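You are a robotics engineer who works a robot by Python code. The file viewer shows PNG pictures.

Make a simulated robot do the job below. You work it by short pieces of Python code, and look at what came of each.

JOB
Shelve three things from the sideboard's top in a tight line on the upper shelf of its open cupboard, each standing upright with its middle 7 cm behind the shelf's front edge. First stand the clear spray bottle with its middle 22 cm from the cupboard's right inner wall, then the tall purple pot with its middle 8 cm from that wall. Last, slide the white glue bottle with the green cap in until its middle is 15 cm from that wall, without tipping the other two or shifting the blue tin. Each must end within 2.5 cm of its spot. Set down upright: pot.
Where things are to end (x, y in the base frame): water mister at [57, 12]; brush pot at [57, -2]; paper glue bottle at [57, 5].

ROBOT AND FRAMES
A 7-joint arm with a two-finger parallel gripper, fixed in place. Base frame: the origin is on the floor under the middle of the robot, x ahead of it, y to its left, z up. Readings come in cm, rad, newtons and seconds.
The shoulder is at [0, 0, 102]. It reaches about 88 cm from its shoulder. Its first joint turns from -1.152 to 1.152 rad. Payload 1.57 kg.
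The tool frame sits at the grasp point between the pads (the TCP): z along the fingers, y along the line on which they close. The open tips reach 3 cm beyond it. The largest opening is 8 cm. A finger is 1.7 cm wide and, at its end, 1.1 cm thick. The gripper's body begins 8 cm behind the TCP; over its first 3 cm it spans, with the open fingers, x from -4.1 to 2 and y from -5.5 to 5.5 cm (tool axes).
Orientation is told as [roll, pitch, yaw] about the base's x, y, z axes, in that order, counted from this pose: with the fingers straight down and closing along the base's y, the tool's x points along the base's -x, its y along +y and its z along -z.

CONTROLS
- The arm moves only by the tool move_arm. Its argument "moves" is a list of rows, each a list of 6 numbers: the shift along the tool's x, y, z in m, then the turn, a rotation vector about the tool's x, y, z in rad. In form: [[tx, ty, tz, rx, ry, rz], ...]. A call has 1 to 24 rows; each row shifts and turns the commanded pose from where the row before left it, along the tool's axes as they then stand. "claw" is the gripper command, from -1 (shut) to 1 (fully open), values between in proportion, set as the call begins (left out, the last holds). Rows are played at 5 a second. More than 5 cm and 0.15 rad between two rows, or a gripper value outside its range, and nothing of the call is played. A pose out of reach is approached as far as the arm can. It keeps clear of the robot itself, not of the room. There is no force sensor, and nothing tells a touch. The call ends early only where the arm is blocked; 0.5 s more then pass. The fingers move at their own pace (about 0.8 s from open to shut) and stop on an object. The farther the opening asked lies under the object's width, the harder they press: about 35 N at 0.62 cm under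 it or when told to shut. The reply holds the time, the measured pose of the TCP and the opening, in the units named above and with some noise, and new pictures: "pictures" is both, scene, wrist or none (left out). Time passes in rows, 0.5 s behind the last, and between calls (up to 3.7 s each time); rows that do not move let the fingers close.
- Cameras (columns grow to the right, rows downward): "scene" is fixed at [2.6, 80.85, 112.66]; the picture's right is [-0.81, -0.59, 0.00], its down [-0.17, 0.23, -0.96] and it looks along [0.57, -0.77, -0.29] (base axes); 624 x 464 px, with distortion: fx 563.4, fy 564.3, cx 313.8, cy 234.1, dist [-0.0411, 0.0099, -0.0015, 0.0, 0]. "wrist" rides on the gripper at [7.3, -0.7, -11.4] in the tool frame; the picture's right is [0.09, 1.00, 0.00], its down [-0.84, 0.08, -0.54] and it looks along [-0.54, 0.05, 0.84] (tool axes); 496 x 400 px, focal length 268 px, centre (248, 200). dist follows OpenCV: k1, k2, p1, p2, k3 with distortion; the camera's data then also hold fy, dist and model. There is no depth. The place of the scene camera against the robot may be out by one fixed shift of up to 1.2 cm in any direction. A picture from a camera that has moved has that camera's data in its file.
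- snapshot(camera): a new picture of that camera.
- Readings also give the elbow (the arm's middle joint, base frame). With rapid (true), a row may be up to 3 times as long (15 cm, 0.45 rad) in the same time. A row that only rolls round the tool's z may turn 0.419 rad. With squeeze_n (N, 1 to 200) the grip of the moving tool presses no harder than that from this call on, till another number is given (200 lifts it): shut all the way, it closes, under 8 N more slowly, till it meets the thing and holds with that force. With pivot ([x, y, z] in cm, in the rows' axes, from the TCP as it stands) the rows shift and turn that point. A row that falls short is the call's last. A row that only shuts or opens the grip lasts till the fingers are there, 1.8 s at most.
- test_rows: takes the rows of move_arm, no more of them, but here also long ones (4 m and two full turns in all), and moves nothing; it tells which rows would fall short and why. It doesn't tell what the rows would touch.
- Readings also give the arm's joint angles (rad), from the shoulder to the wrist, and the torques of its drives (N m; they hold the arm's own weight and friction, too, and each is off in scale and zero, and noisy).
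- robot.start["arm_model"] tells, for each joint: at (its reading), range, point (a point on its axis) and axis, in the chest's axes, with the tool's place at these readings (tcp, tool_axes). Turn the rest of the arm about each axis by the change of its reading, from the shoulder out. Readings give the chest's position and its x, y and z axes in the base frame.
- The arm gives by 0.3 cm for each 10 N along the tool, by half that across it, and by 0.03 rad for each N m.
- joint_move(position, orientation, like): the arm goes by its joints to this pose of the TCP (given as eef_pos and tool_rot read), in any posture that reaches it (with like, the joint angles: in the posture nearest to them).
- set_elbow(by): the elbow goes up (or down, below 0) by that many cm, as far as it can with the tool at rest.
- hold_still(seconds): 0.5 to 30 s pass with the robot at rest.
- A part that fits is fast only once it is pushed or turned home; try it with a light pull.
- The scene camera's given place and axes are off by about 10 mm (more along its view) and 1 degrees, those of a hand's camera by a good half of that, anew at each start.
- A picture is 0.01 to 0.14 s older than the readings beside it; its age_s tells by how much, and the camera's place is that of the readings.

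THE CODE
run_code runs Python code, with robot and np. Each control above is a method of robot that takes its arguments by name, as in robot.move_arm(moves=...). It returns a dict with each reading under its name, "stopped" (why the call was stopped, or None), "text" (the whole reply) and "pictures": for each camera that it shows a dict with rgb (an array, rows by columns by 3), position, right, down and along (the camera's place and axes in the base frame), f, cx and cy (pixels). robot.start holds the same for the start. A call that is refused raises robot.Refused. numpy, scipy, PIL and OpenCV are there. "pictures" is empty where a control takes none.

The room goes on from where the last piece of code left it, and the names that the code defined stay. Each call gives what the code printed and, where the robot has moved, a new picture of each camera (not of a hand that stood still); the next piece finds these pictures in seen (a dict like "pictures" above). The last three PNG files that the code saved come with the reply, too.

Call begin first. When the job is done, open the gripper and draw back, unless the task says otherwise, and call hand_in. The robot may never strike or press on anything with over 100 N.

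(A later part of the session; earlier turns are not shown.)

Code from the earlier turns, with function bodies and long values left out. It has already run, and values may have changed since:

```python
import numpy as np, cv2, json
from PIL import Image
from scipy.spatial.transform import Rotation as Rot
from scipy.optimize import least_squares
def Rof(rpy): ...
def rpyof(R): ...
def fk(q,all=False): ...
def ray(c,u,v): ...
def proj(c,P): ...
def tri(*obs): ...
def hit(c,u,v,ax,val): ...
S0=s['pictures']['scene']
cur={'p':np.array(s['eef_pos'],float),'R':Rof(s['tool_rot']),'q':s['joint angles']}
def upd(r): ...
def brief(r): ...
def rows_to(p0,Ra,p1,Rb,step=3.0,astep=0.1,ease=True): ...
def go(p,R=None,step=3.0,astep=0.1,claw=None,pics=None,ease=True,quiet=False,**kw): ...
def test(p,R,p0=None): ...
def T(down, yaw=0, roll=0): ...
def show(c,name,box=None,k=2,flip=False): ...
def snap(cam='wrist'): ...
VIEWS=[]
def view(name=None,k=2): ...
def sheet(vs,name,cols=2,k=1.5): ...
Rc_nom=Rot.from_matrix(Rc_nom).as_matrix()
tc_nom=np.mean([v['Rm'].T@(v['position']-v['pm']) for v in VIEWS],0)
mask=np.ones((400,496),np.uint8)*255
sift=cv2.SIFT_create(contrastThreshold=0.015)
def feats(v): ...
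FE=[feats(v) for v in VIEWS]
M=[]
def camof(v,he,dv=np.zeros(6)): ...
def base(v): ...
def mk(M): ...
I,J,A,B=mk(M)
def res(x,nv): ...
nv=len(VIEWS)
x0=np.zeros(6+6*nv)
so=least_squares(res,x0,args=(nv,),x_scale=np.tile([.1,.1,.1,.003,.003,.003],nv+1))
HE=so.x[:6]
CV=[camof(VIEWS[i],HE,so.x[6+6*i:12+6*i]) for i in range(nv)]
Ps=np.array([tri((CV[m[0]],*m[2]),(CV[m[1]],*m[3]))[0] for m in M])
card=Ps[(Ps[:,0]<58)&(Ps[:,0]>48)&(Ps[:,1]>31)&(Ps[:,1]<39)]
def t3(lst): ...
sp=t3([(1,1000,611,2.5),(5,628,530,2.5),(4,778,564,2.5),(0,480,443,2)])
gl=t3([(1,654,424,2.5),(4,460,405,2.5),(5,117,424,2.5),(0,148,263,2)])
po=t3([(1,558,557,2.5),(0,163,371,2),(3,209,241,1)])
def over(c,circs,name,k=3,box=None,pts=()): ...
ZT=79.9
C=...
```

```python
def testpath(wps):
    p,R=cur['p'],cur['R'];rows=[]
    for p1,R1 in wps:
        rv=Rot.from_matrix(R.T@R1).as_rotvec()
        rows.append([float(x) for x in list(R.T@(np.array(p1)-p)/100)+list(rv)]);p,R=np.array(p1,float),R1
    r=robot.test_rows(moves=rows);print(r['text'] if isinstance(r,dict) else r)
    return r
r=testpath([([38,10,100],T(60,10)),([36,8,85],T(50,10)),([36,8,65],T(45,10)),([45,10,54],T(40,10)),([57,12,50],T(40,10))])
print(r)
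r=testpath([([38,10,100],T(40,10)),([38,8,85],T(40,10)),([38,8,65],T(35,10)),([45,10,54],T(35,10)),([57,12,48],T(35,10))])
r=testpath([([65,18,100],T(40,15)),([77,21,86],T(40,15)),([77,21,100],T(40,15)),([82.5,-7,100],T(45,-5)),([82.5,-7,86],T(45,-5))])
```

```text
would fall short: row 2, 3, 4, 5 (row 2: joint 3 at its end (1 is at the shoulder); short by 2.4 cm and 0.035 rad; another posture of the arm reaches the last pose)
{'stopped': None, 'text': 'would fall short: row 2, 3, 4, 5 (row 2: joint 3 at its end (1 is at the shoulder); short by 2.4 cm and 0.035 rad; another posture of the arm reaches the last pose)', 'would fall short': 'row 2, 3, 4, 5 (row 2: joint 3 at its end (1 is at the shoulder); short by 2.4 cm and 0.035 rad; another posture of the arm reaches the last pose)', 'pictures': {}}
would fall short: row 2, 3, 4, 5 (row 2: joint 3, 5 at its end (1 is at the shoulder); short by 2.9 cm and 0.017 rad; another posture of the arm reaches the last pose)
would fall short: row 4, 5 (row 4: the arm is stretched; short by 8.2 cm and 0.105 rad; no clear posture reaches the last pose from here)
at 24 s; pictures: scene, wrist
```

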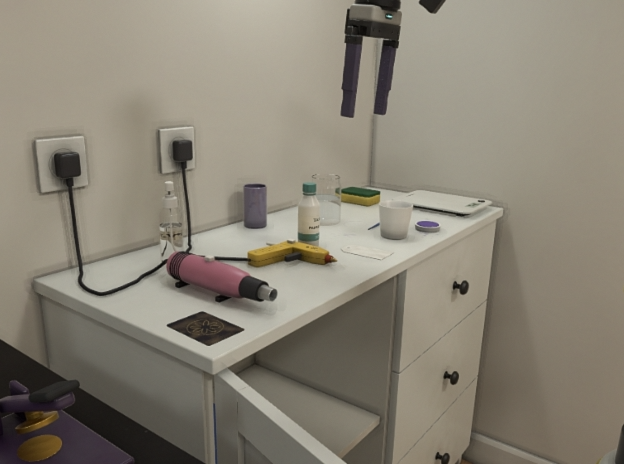

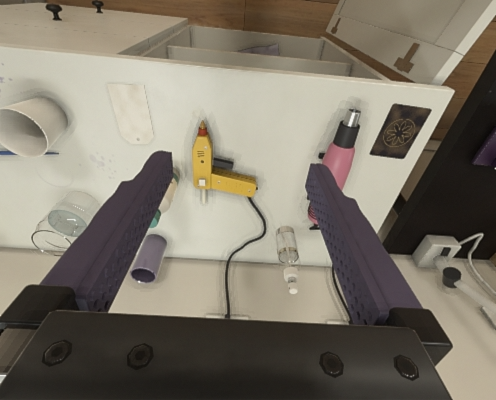

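```python
def pol(r,a,z): return np.array([r*np.cos(np.radians(a)),r*np.sin(np.radians(a)),z])
a=12.5
for d in (35,45,55):
  for r_ in (38,42):
    print(d,r_,end=' ');testpath([(pol(46,a,110),T(85,a)),(pol(50,a,105),T(d,a)),(pol(r_,a,95),T(d,a)),(pol(r_,a,85),T(d,a)),(pol(r_,a,75),T(d,a)),(pol(r_,a,65),T(d,a)),(pol(r_,a,55),T(d,a)),(pol(58.3,a,49),T(d,a))])
for d in (25,30,35,40):
  for yw in (-5,10):
    print(d,yw,end=' ');testpath([([60,-7,103],T(d+10,yw)),([75,-7,98],T(d,yw)),([82.5,-7.2,86],T(d,yw)),([82.5,-7.2,89],T(d,yw))])
print('beaker',hit(CV[1],365/2.5,360/2.5,2,80),hit(CV[1],430/2.5,375/2.5,2,80),hit(CV[4],105/2.5,190/2.5,2,80))
print('cup',hit(S0,394,235,2,80),hit(S0,328,221,2,80))
```

```text
35 38 every row is in reach
35 42 every row is in reach
45 38 every row is in reach
45 42 every row is in reach
55 38 every row is in reach
55 42 every row is in reach
25 -5 every row is in reach
25 10 every row is in reach
30 -5 every row is in reach
30 10 every row is in reach
35 -5 every row is in reach
35 10 every row is in reach
40 -5 every row is in reach
40 10 would fall short: row 3, 4 (row 3: the arm is stretched; short by 0.5 cm and 0.0 rad; no clear posture reaches the last pose from here)
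beaker [ 73.352 -21.061  80.   ] [ 74.261 -16.838  80.   ] [ 73.883 -21.101  80.   ]
cup [ 53.827 -16.755  80.   ] [ 70.731 -17.708  80.   ]
at 24 s; pictures: scene, wrist
```

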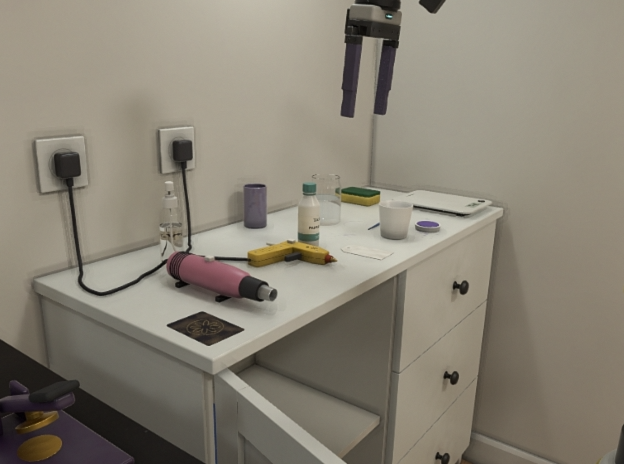

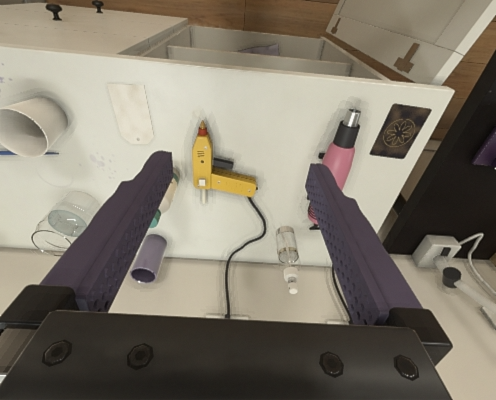

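```python
a=12.5
go(pol(46,a,110),T(85,a),quiet=True);go(pol(50,a,105),T(45,a));go(pol(38,a,95),T(45,a));go(pol(38,a,85));go(pol(38,a,72))
def cview(name=None,k=2):
    v=view();base(v);c=camof(v,HE);c['tp']=v['tp'];c['tR']=v['tR'];c['pb']=v['pb'];c['Rb']=v['Rb']
    if name: show(c,name,k=k)
    return c
K1=cview('k1');print(fk(cur['q'],True)[2])
```

```text
t 27.9 pos [48.89, 10.8, 105.2] rot [0.002, -0.789, 0.219] w 8.0 stop None
  q [-0.215, -0.374, 1.068, 1.354, 0.017, 0.302, -0.019] elbow [6.93, 1.45, 131.8] tq [1.61, -5.59, -8.2, -3.88, -0.08, -0.67, -0.02]
t 30.1 pos [37.16, 8.14, 95.09] rot [0.0, -0.789, 0.219] w 8.0 stop None
  q [-0.213, -0.834, 1.428, 1.721, 0.141, 0.038, -0.145] elbow [-0.9, 0.02, 128.1] tq [1.41, -2.14, -7.78, -3.52, -0.16, -0.5, -0.01]
t 32.0 pos [37.15, 8.12, 85.03] rot [0.001, -0.789, 0.219] w 8.0 stop None
  q [-0.213, -0.627, 1.606, 1.669, -0.017, -0.291, 0.01] elbow [6.05, 1.38, 125.1] tq [1.11, -3.69, -7.26, -2.4, -0.05, -0.67, -0.02]
t 34.0 pos [37.28, 8.21, 72.09] rot [-0.001, -0.789, 0.221] w 8.0 stop None
  q [-0.215, 0.145, 1.457, 1.592, -0.005, -0.838, -0.002] elbow [20.49, 4.36, 116.87] tq [1.13, -7.12, -5.52, 0.15, -0.11, -0.55, 0.0]
[[  0.      0.     90.17 ]
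 [  0.      0.    101.97 ]
 [  2.576   0.559 120.259]
 [ 20.539   4.486 116.857]
 [ 22.884   4.999 107.43 ]
 [ 21.902   4.783  87.712]
 [ 26.473   5.789  83.059]]
at 35 s; pictures: scene, wrist, k1.png
```

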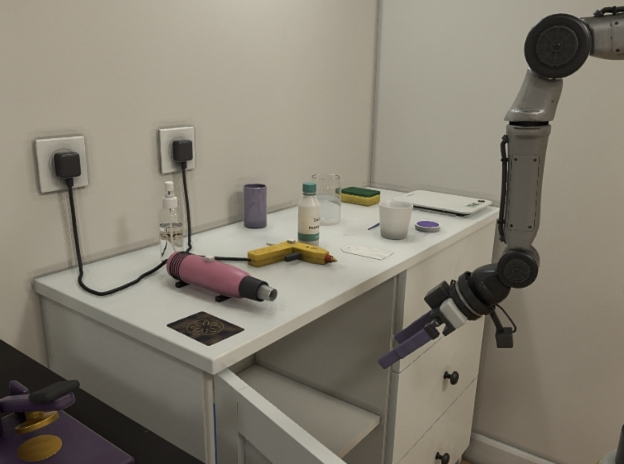

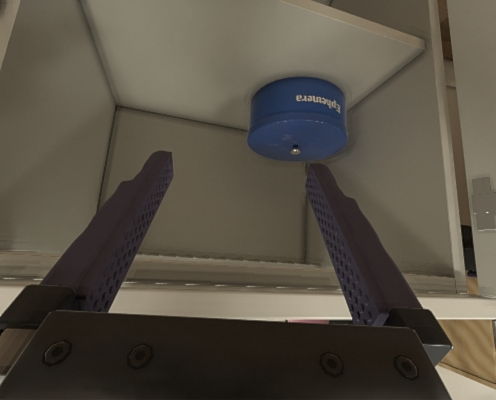

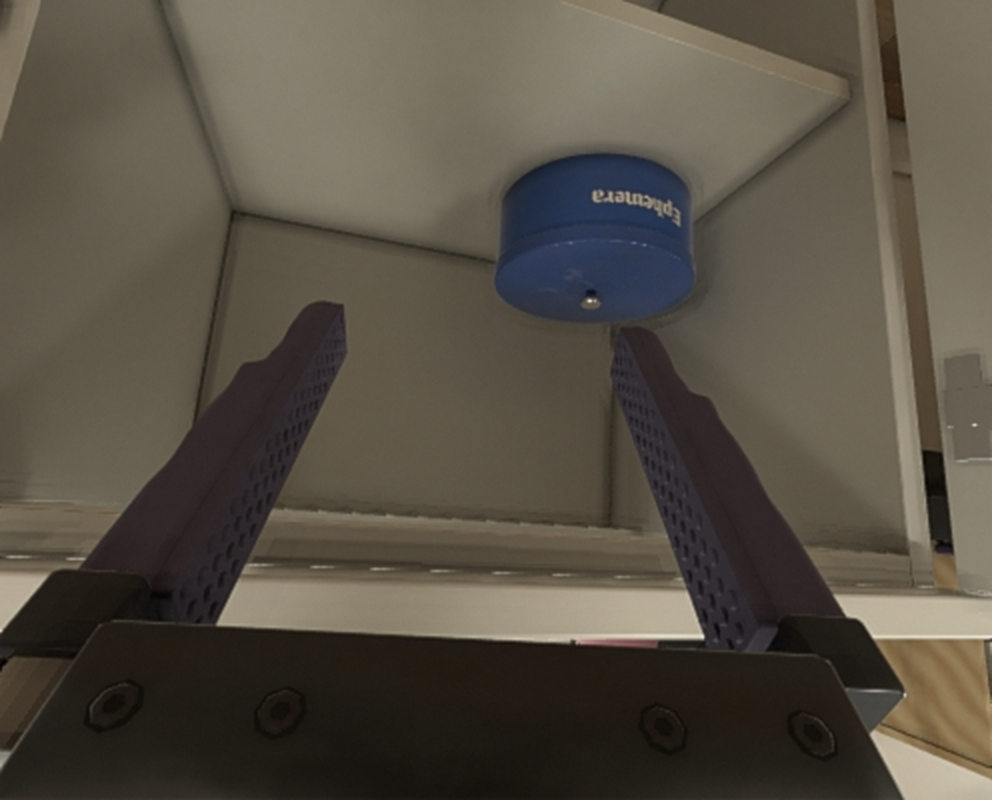

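```python
go(pol(38,12.5,58),T(55,12.5));K2=cview('k2')
go([39,-1,56],T(50,-1.5));K3=cview('k3')
go([39,16,52],T(45,5));K4=cview('k4')
```

```text
t 36.5 pos [37.29, 8.27, 58.06] rot [0.001, -0.613, 0.22] w 8.0 stop None
  q [-0.215, 0.648, 1.431, 1.176, -0.003, -0.726, 0.0] elbow [25.08, 5.24, 105.34] tq [1.0, -8.15, -4.29, 0.64, -0.07, -0.42, -0.01]
t 38.8 pos [39.17, -0.89, 55.89] rot [0.008, -0.7, -0.029] w 8.0 stop None
  q [0.028, 0.77, 1.442, 1.066, -0.01, -0.836, 0.007] elbow [25.98, -0.92, 102.05] tq [1.01, -8.49, -3.87, 0.46, -0.14, -0.61, 0.05]
t 41.4 pos [39.04, 16.08, 51.96] rot [0.0, -0.787, 0.086] w 8.0 stop None
  q [-0.559, 1.016, 1.326, 0.876, 0.443, -0.853, 0.045] elbow [22.9, 14.16, 96.67] tq [0.72, -8.93, -4.04, 0.12, -0.07, -0.52, 0.05]
at 42 s; pictures: scene, wrist, k2.png, k3.png, k4.png
```

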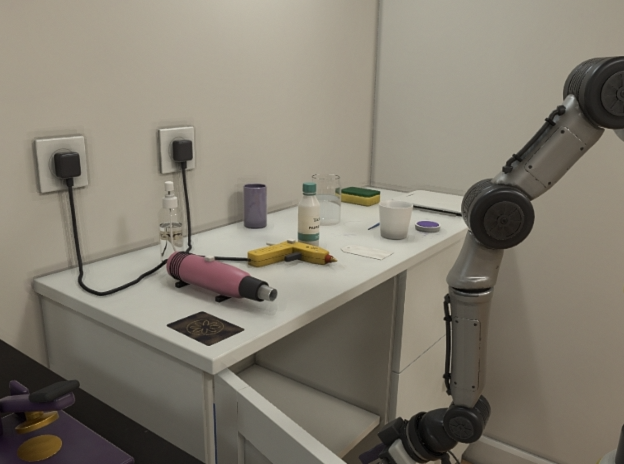

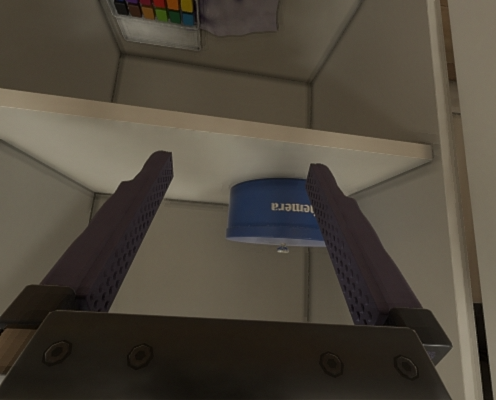

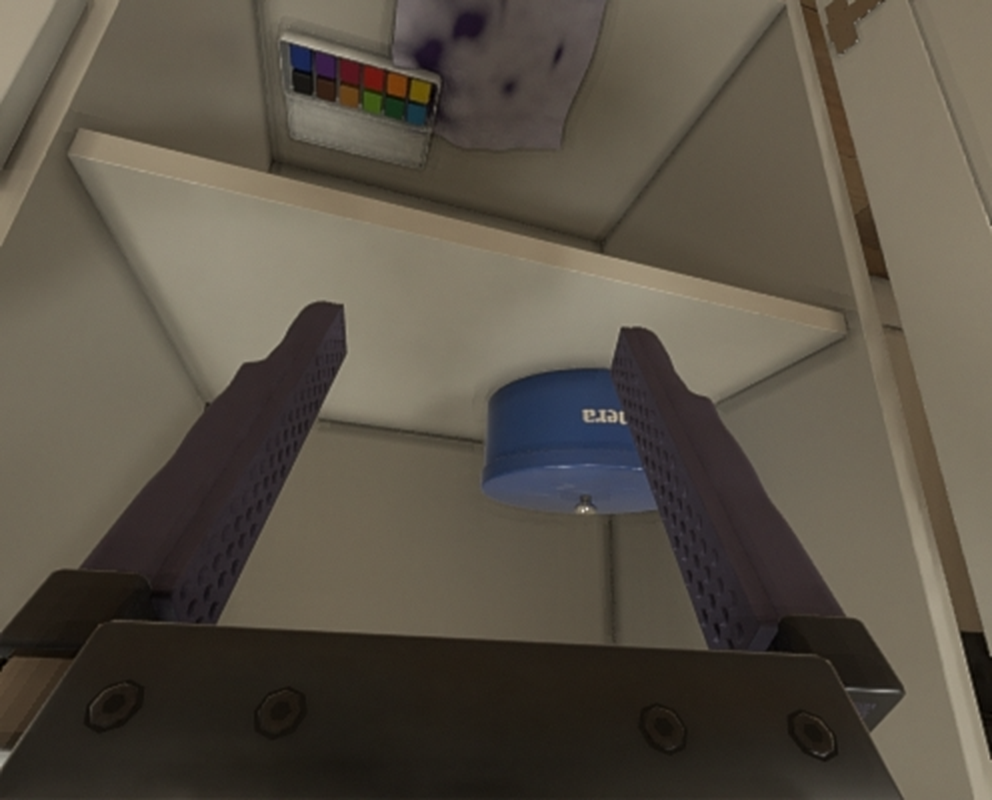

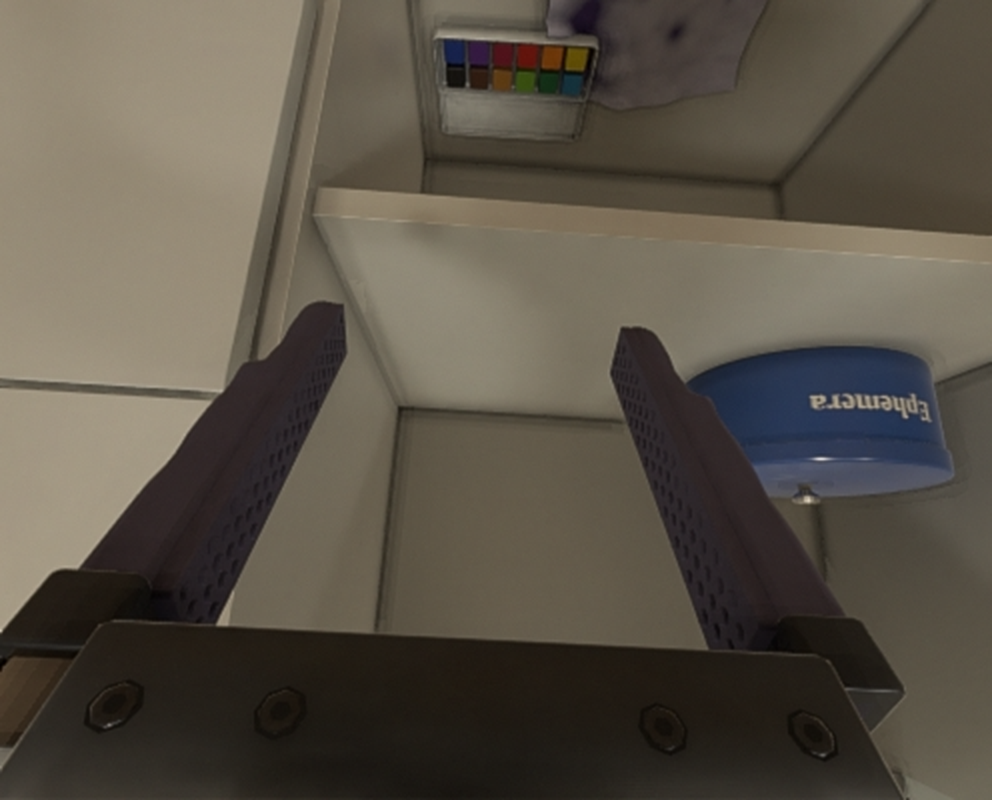

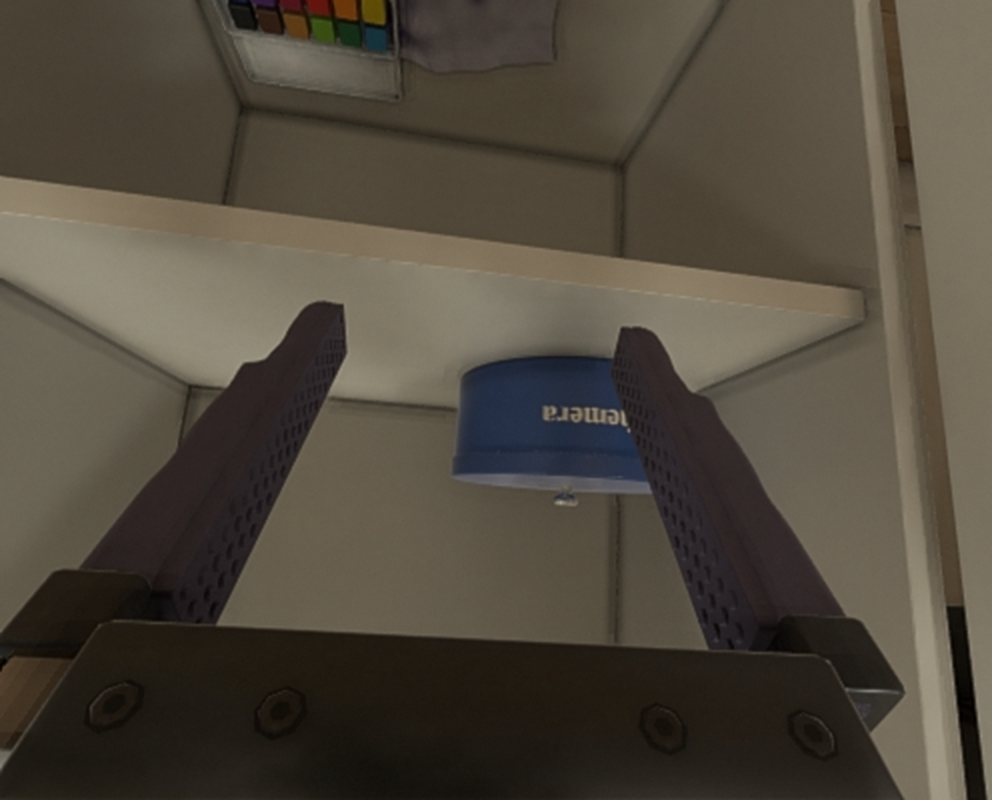

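```python
def t2(*l): return tri(*[(c,u/2,v/2) for c,u,v in l])
print('front right top',t2((K2,68,154),(K3,314,214)))
print('front left top',t2((K1,850,97),(K2,846,333),(K4,864,320)))
print('back right',t2((K1,234,210),(K2,207,404),(K3,400,406),(K4,189,385)))
print('knob',t2((K1,591,302),(K2,586,509),(K3,806,499),(K4,566,501)))
def edge_fit(cs,x0=50,z0=44):
    pass
for c,pts in ((K1,[(565,3),(850,97)]),(K2,[(68,154),(846,333)]),(K3,[(314,214),(990,263)]),(K4,[(0,212),(864,320)])):
    print([hit(c,u/2,v/2,0,50) for u,v in pts])
print('tin front bottom',hit(K1,600/2,153/2,2,44),hit(K1,500/2,212/2,2,44),hit(K1,692/2,205/2,2,44))
```

```text
front right top (array([ 50.203, -10.077,  43.434]), array([0.016, 0.016]))
front left top (array([50.234, 37.904, 43.467]), array([0.029, 0.03 , 0.041]))
back right (array([ 85.631, -10.036,  43.535]), array([0.127, 0.125, 0.075, 0.07 ]))
knob (array([71.327, 27.484, 53.552]), array([0.077, 0.061, 0.093, 0.055]))
[array([50.   , 14.948, 43.876]), array([50.   , 37.58 , 43.738])]
[array([50.   , -9.957, 43.613]), array([50.   , 37.56 , 43.686])]
[array([50.   , -9.998, 43.556]), array([50.   , 25.529, 43.696])]
[array([50.   , -4.342, 43.478]), array([50.   , 37.736, 43.57 ])]
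tin front bottom [61.748 23.367 44.   ] [73.953 17.957 44.   ] [65.54  35.408 44.   ]
at 42 s; pictures: none, as the robot has not moved
```

```python
ZS=43.45
SP=sp[0][:2].copy();GL=gl[0][:2].copy();PO=po[0][:2].copy()
a=np.degrees(np.arctan2(SP[1],SP[0]));print(a)
Rg=T(42,a);Pg=np.array([*SP,85.6])
pre=Pg-Rg[:,2]*12
testpath([(pol(38,a,58),Rg),(pol(38,a,95),Rg),(pol(50,a,104),Rg),(pre+[0,0,6],Rg),(pre,Rg),(Pg,Rg),(Pg+[0,0,8],Rg)])
go(pol(38,a,58),Rg,quiet=True);go(pol(38,a,95));go(pol(50,a,104));go(pol(62,a,100));A1=cview();go(pre);A2=cview()
C=[(*SP,80,1.95),(*SP,88,1.95),(*SP,94.37,.7)]
over(A1,C,'a1',k=3,box=(100,0,400,320));over(A2,C,'a2',k=3,box=(100,0,400,320))
```

```text
15.09338195458636
every row is in reach
t 47.1 pos [36.76, 10.05, 94.97] rot [0.004, -0.84, 0.263] w 8.0 stop None
  q [-0.264, -0.377, 0.897, 2.108, -0.014, -0.326, 0.014] elbow [4.77, 1.3, 133.58] tq [0.9, -3.82, -6.15, -2.24, -0.1, -0.67, -0.01]
t 49.1 pos [48.29, 12.93, 104.04] rot [0.003, -0.838, 0.263] w 8.0 stop None
  q [-0.262, 0.012, 0.396, 1.902, -0.147, -0.009, 0.147] elbow [10.05, 2.53, 136.46] tq [1.56, -6.68, -6.87, -2.97, -0.24, -0.7, 0.07]
t 50.9 pos [59.9, 16.02, 100.07] rot [0.002, -0.838, 0.263] w 8.0 stop None
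  q [-0.262, 0.307, 0.496, 1.429, 0.026, 0.073, -0.026] elbow [20.39, 5.46, 130.31] tq [0.81, -9.97, -8.64, -3.7, -0.13, -0.68, 0.04]
t 53.1 pos [68.38, 18.4, 93.66] rot [0.001, -0.837, 0.261] w 8.0 stop None
  q [-0.262, 0.66, 0.415, 1.108, 0.01, 0.12, -0.01] elbow [27.85, 7.78, 122.99] tq [1.14, -13.0, -9.09, -3.82, -0.23, -0.71, 0.07]
at 54 s; pictures: scene, wrist, a1.png, a2.png
```

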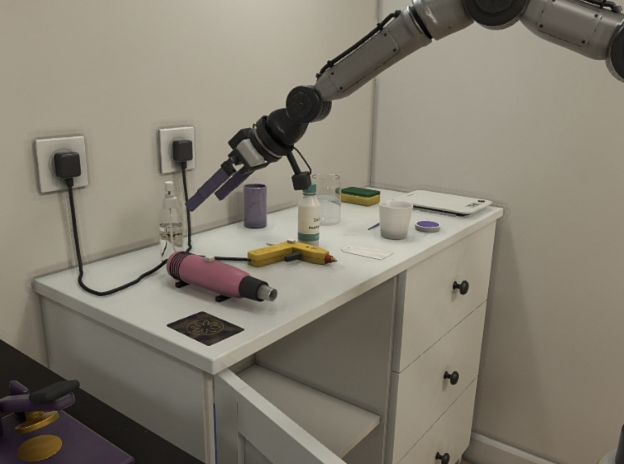

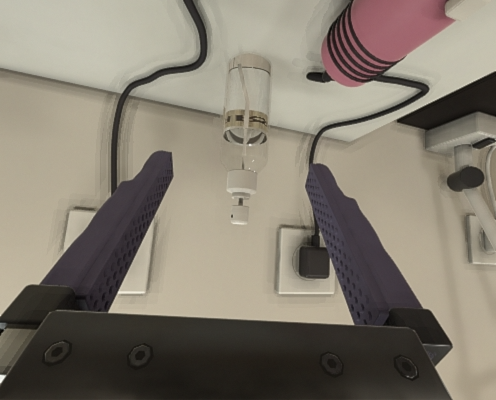

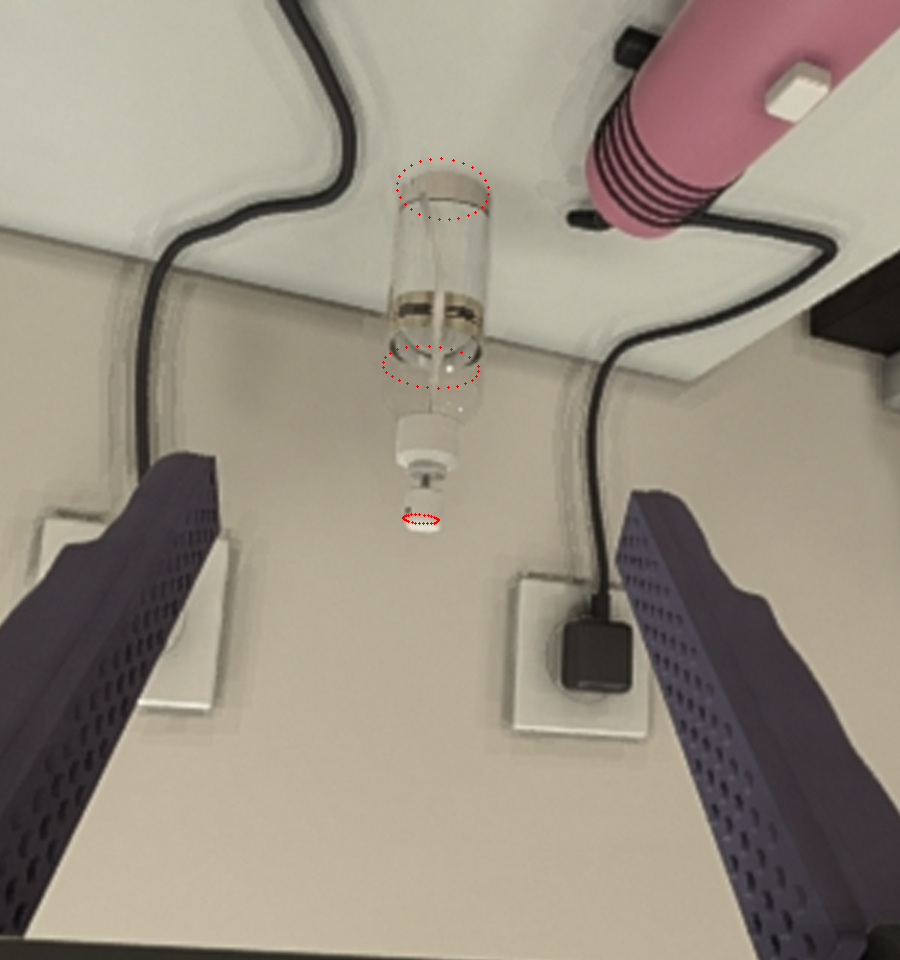

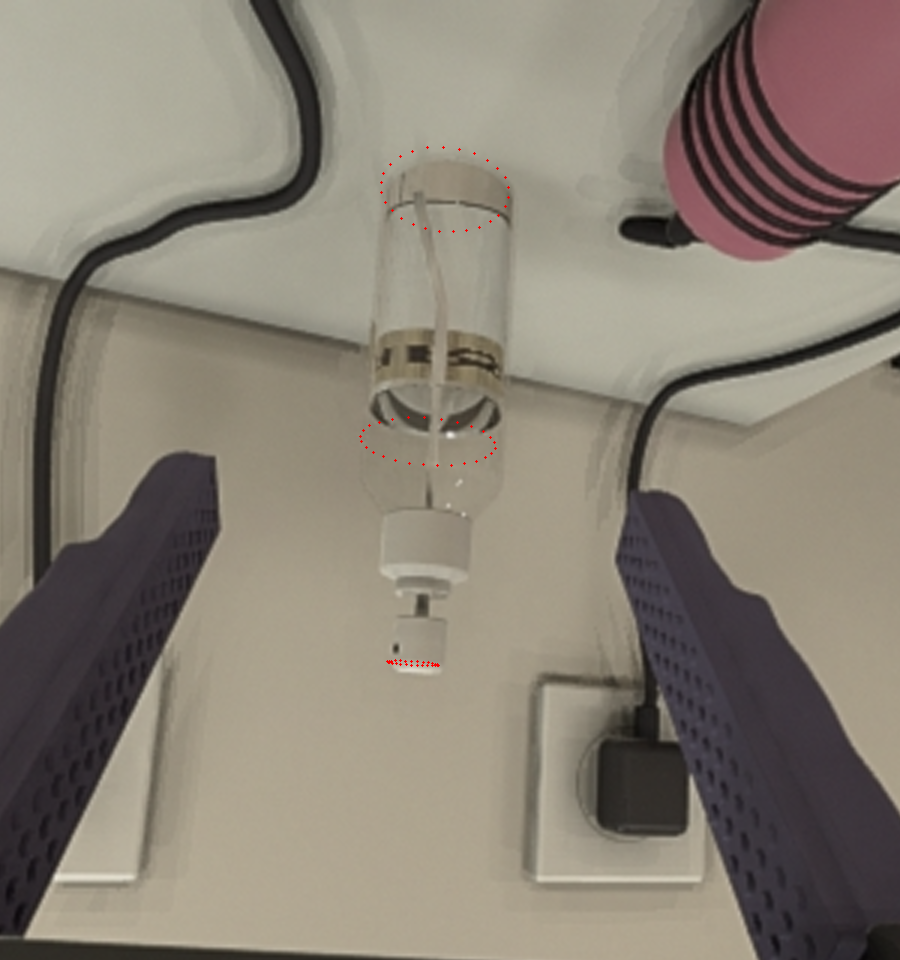

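```python
def rematch():
    global FE,M,I,J,A,B
    FE=[feats(v) for v in VIEWS];M=[]
    cs=[camof(v,HE) for v in VIEWS]
    for i in range(len(VIEWS)):
      for j in range(i+1,len(VIEWS)):
        if (VIEWS[i]['tp'][2]>80)!=(VIEWS[j]['tp'][2]>80): continue
        if np.linalg.norm(cs[i]['position']-cs[j]['position'])<3: continue
        D=np.linalg.norm(FE[i][1][:,None]-FE[j][1][None],axis=2);seenp=set()
        for a in range(len(D)):
            o=np.argsort(D[a]);b=o[0]
            if D[a,b]<0.75*D[a,o[1]] and D[:,b].argmin()==a:
                key=tuple(np.round(FE[i][0][a]))
                if key in seenp: continue
                P,e=tri((cs[i],*FE[i][0][a]),(cs[j],*FE[j][0][b]))
                if e.max()<0.35 and 40<P[0]<95 and 0<P[2]<115: M.append((i,j,FE[i][0][a],FE[j][0][b],P));seenp.add(key)
    I,J,A,B=mk(M)
rematch();nv=len(VIEWS);print(nv,len(M))
x0=np.zeros(6+6*nv);x0[:6]=HE
so=least_squares(res,x0,args=(nv,),x_scale=np.tile([.1,.1,.1,.003,.003,.003],nv+1));print(np.median(abs(so.fun[:len(M)])))
HE2=so.x[:6];print(HE2,np.sqrt(np.diag(np.linalg.inv(so.jac.T@so.jac)))[:6]);print(so.x[6:].reshape(-1,6))
CV=[camof(VIEWS[i],HE2,so.x[6+6*i:12+6*i]) for i in range(nv)]
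tv={'Rb':np.eye(3),'pb':np.zeros(3),'rgb':A2['rgb']}
for h in (HE*0,HE,HE2):
    c=camof(tv,h);print([hit(c,u,v,2,3) for u,v in [(171.5,152.5),(173,176),(311,164),(305.5,185)]])
print('spray',t3([(1,1000,611,2.5),(5,628,530,2.5),(4,778,564,2.5),(0,480,443,2),(11,300+423,526,3),(12,300+418,669,3)]))
print('glue',t3([(1,654,424,2.5),(4,460,405,2.5),(5,117,424,2.5),(0,148,263,2)]),'pot',t3([(1,558,557,2.5),(0,163,371,2),(3,209,241,1)]))
print('tag hole',t3([(1,583,147,2.5),(4,395,4,2.5),(0,114,25,2),(3,370,174,3)]))
print('back corner',t3([(1,1100,538,2.5),(5,930,381,2.5),(4,890,462,2.5),(11,992,380,3),(12,1050,425,3)]))
K1,K2,K3,K4=CV[7:11]
print('front right top',t2((K2,68,154),(K3,314,214)))
print('front left top',t2((K1,850,97),(K2,846,333),(K4,864,320)))
Ps=np.array([tri((CV[m[0]],*m[2]),(CV[m[1]],*m[3]))[0] for m in M])
card=Ps[(Ps[:,0]<58)&(Ps[:,0]>48)&(Ps[:,1]>31)&(Ps[:,1]<39)];print('card z',np.percentile(card[:,2],[25,50,75]),len(card))
```

```text
13 1153
0.7870500994400014
[ 0.077  0.219 -0.184 -0.004 -0.004  0.001] [0.086 0.103 0.114 0.002 0.002 0.002]
[[ 0.037  0.015  0.07  -0.001  0.001  0.   ]
 [ 0.046  0.069 -0.042  0.001  0.001 -0.002]
 [ 0.005 -0.021 -0.133 -0.     0.001  0.003]
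 [ 0.044 -0.042  0.057  0.001  0.001  0.001]
 [-0.02   0.039 -0.03   0.001 -0.002 -0.001]
 [-0.097  0.003 -0.015  0.001 -0.001 -0.002]
 [-0.063 -0.005  0.055 -0.001  0.001 -0.   ]
 [ 0.004  0.01   0.007  0.001  0.001  0.001]
 [ 0.003 -0.005 -0.046 -0.001 -0.    -0.001]
 [-0.017 -0.012  0.024 -0.001 -0.     0.   ]
 [ 0.01   0.007  0.016  0.    -0.    -0.   ]
 [ 0.026 -0.012 -0.017 -0.001  0.001  0.   ]
 [ 0.021 -0.047  0.056  0.    -0.003  0.001]]
[array([ 0.748, -4.556,  3.   ]), array([-0.783, -4.558,  3.   ]), array([0.776, 3.615, 3.   ]), array([-0.66 ,  3.588,  3.   ])]
[array([ 0.724, -4.274,  3.   ]), array([-0.827, -4.286,  3.   ]), array([0.698, 3.991, 3.   ]), array([-0.759,  3.959,  3.   ])]
[array([ 0.686, -4.334,  3.   ]), array([-0.869, -4.34 ,  3.   ]), array([0.689, 3.956, 3.   ]), array([-0.772,  3.929,  3.   ])]
spray (array([76.713, 20.755, 94.507]), array([0.179, 0.064, 0.072, 0.027, 0.145, 0.123]))
glue (array([64.28 , -2.494, 92.547]), array([0.096, 0.14 , 0.056, 0.104])) pot (array([82.414, -7.155, 89.07 ]), array([0.029, 0.066, 0.06 ]))
tag hole (array([57.681, -6.948, 80.395]), array([0.023, 0.008, 0.014, 0.032]))
back corner (array([88.126, 41.128, 79.728]), array([0.144, 0.071, 0.19 , 0.06 , 0.101]))
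front right top (array([ 50.359, -10.195,  43.399]), array([0.006, 0.006]))
front left top (array([50.126, 37.859, 43.458]), array([0.022, 0.057, 0.041]))
card z [79.063 79.712 79.918] 50
at 54 s; pictures: none, as the robot has not moved
```

```python
HE=HE2.copy();HE[1]+=0.1
SP=np.array([76.72,20.82]);Pg=np.array([*SP,85.8])
go(Pg-Rg[:,2]*5,step=1.5,quiet=True);A3=cview()
go(Pg,step=1.0);A4=cview()
C=[(*SP,80,1.95),(*SP,88,1.95),(*SP,94.5,.7)]
over(A3,C,'a1',k=3,box=(100,0,400,320));over(A4,C,'a2',k=3,box=(100,0,400,320))
show(snap('scene'),'s',box=(120,100,340,320),k=4)
```

```text
t 58.2 pos [76.8, 20.87, 85.83] rot [0.002, -0.838, 0.261] w 8.0 stop None
  q [-0.267, 1.161, 0.206, 0.639, -0.007, 0.297, 0.009] elbow [34.41, 9.46, 110.23] tq [1.35, -15.53, -9.96, -4.16, -0.11, -0.6, -0.03]
at 59 s; pictures: scene, wrist, a1.png, a2.png, s.png
```

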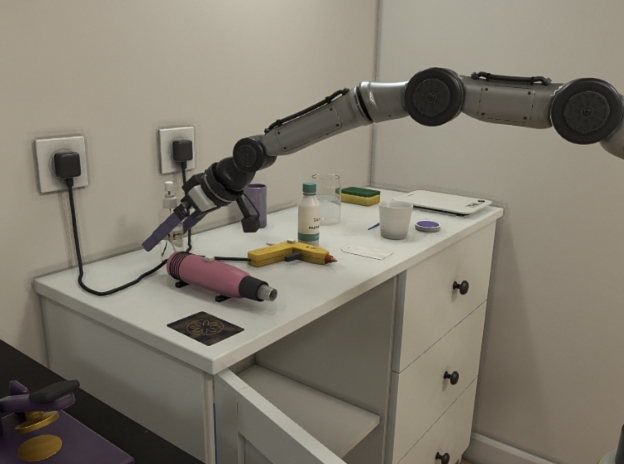

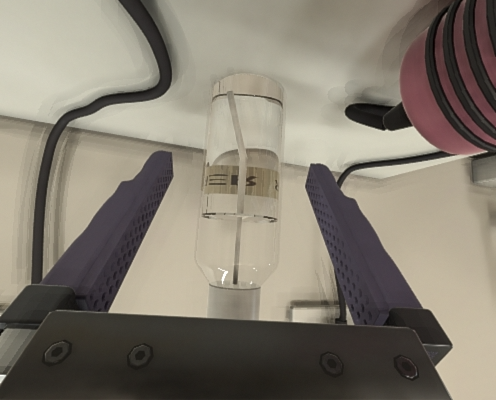

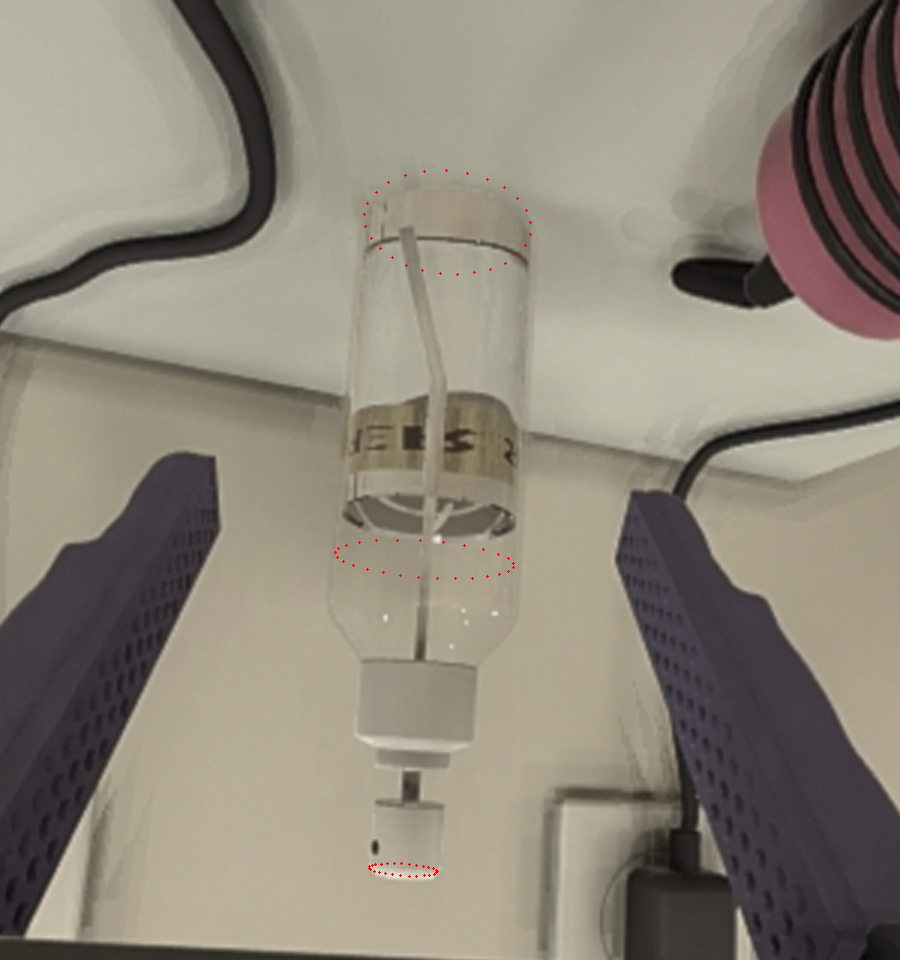

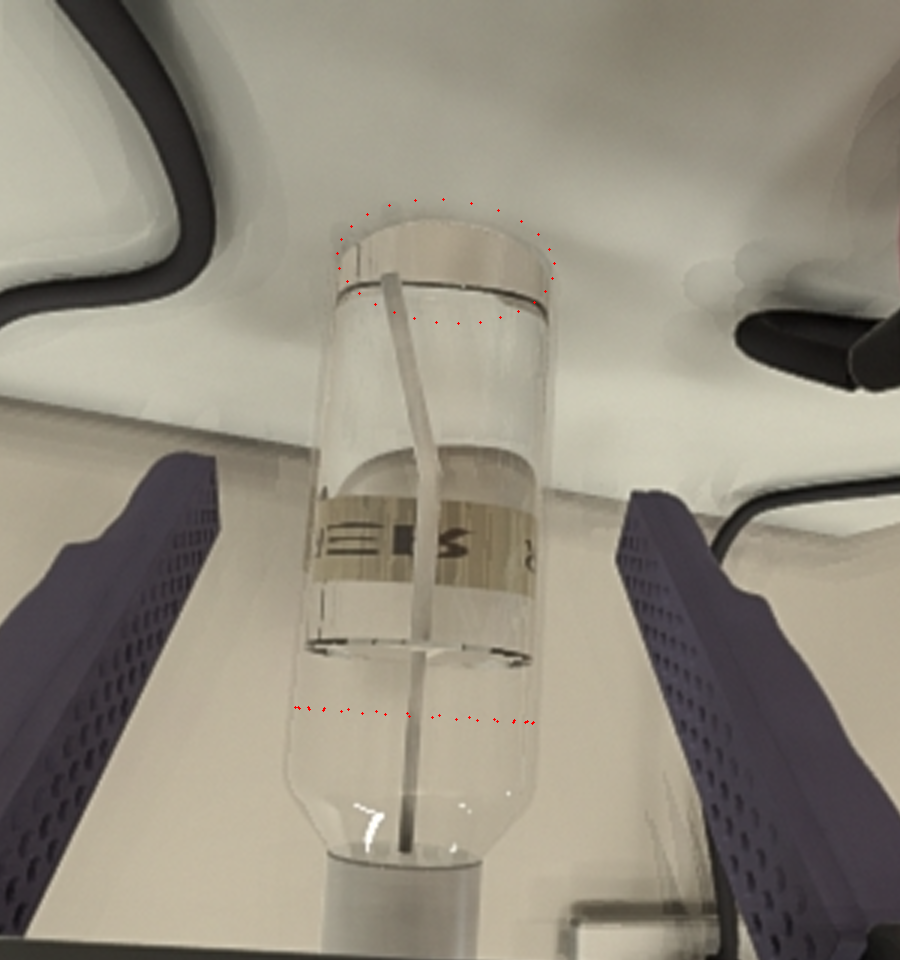

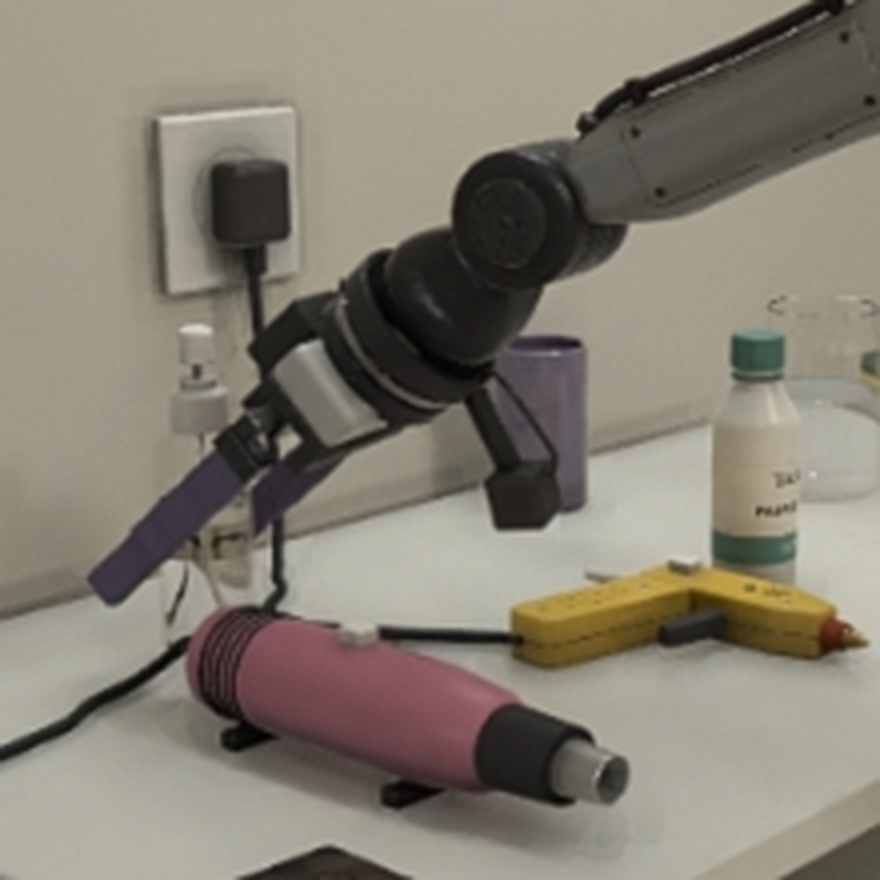

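```python
Z6=[[0,0,0,0,0,0]]
def grip(claw,n=8,**kw):
    r=robot.move_arm(moves=Z6*n,claw=claw,**kw);upd(r);brief(r);return r
grip(-1,10,squeeze_n=18);B0=cview()
go(Pg+[0,0,1.5],step=0.5,quiet=True);go(Pg+[0,0,7],step=1.5);B1=cview()
def side(ims,name): Image.fromarray(np.hstack(ims)).save(name+'.png')
side([over(c,[],None,k=3,box=(150,30,340,320)) for c in (A4,B0,B1)],'b')
```

```text
t 62.4 pos [76.8, 20.87, 85.85] rot [0.001, -0.839, 0.264] w 4.14 stop None
  q [-0.267, 1.161, 0.208, 0.641, -0.009, 0.295, 0.01] elbow [34.41, 9.46, 110.23] tq [1.26, -15.45, -9.59, -3.85, -0.13, -0.62, 0.04]
t 66.2 pos [76.85, 20.75, 92.97] rot [0.002, -0.839, 0.261] w 4.14 stop None
  q [-0.264, 1.07, 0.166, 0.656, 0.0, 0.41, 0.002] elbow [33.36, 8.96, 114.12] tq [1.19, -16.23, -10.36, -4.64, -0.19, -0.77, 0.06]
at 67 s; pictures: scene, wrist, b.png
```

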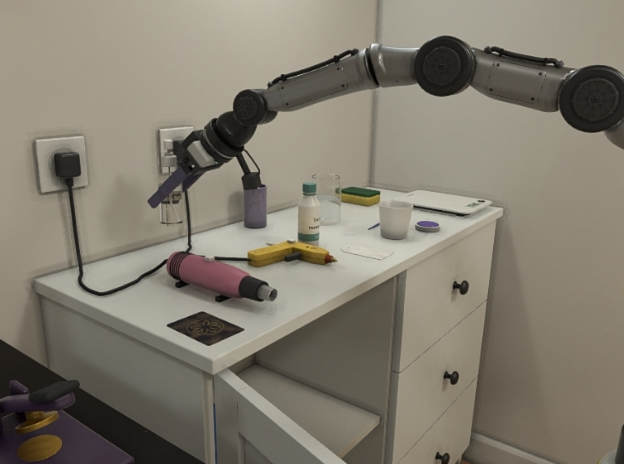

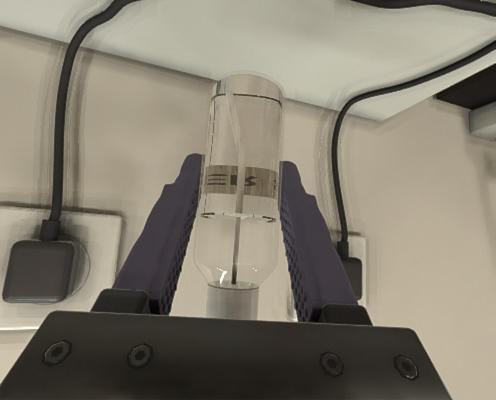

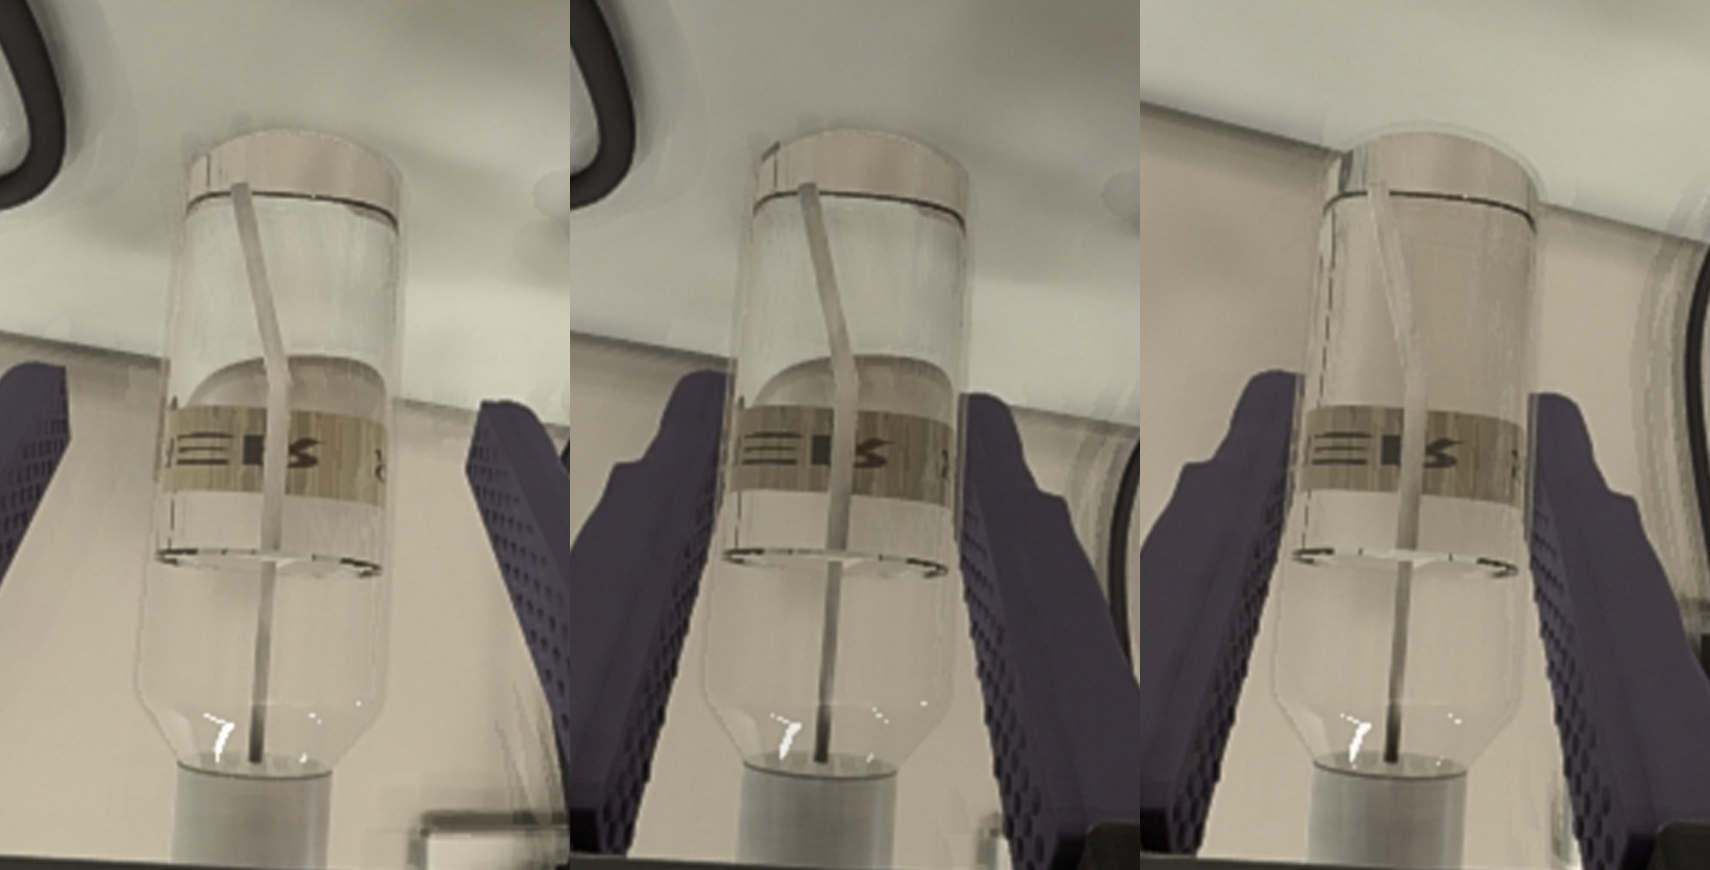

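```python
d=ray(B0,248.3,70.7);o,dd=d
hz=np.array([np.cos(np.radians(a)),np.sin(np.radians(a)),0]);t=((np.array([*B0['pb'][:2],0])-hz*2.1-o)@hz)/(dd@hz);print('bottom z',o+dd*t,B0['pb'])
TS=np.array([57.15,11.95]);a2=np.degrees(np.arctan2(TS[1],TS[0]))
go(pol(68,a,98),step=2.5,quiet=True);go(pol(50,a,100),step=2.5,quiet=True);go(pol(38,a,94),step=2.5);go(pol(38,a,75),step=2.5,quiet=True)
go(pol(39,a2,56),T(42,a2),step=2.5)
go(pol(50,a2,53),step=2);print(fk(cur['q'],True)[2])
go([*TS,52],step=1.5);print(fk(cur['q'],True)[2]);B2=cview()
over(B2,[(*TS,ZS,2.1)],'b',k=2,pts=[(50.2,y,ZS) for y in (0,6,12,18,24)]+[(85.6,-10.05,ZS)])
```

```text
bottom z [74.825 20.179 80.247] [76.806 20.898 85.789]
t 73.7 pos [36.7, 9.91, 93.99] rot [0.002, -0.839, 0.261] w 4.14 stop None
  q [-0.26, -0.218, 0.749, 2.222, -0.007, -0.45, 0.005] elbow [7.57, 2.15, 134.61] tq [1.04, -4.91, -6.59, -2.24, -0.15, -0.74, 0.03]
t 78.9 pos [38.47, 7.96, 55.95] rot [0.003, -0.845, 0.21] w 4.14 stop None
  q [-0.199, 0.965, 1.239, 1.232, -0.012, -1.138, -0.002] elbow [28.03, 5.37, 99.31] tq [0.84, -8.81, -3.95, 0.81, -0.07, -0.74, 0.05]
t 81.2 pos [49.17, 10.1, 53.03] rot [0.003, -0.845, 0.201] w 4.14 stop None
  q [-0.204, 1.164, 0.997, 0.979, 0.0, -0.841, 0.003] elbow [30.07, 6.21, 96.93] tq [1.54, -10.93, -5.37, -0.43, -0.2, -0.72, 0.02]
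[[  0.      0.     90.17 ]
 [  0.      0.    101.97 ]
 [ 16.62    3.434 109.279]
 [ 30.093   6.226  96.615]
 [ 32.92    6.812  87.326]
 [ 32.94    6.814  67.582]
 [ 37.769   7.806  63.194]]
t 83.2 pos [57.39, 11.92, 52.03] rot [0.003, -0.845, 0.201] w 4.14 stop None
  q [-0.206, 1.337, 0.78, 0.78, 0.002, -0.599, 0.002] elbow [31.46, 6.5, 94.27] tq [0.95, -12.98, -6.17, -1.3, -0.08, -0.8, 0.0]
[[  0.      0.     90.17 ]
 [  0.      0.    101.97 ]
 [ 17.596   3.672 106.248]
 [ 31.596   6.603  94.202]
 [ 36.527   7.634  85.881]
 [ 41.197   8.608  66.722]
 [ 46.029   9.603  62.338]]
at 84 s; pictures: scene, wrist, b.png
```

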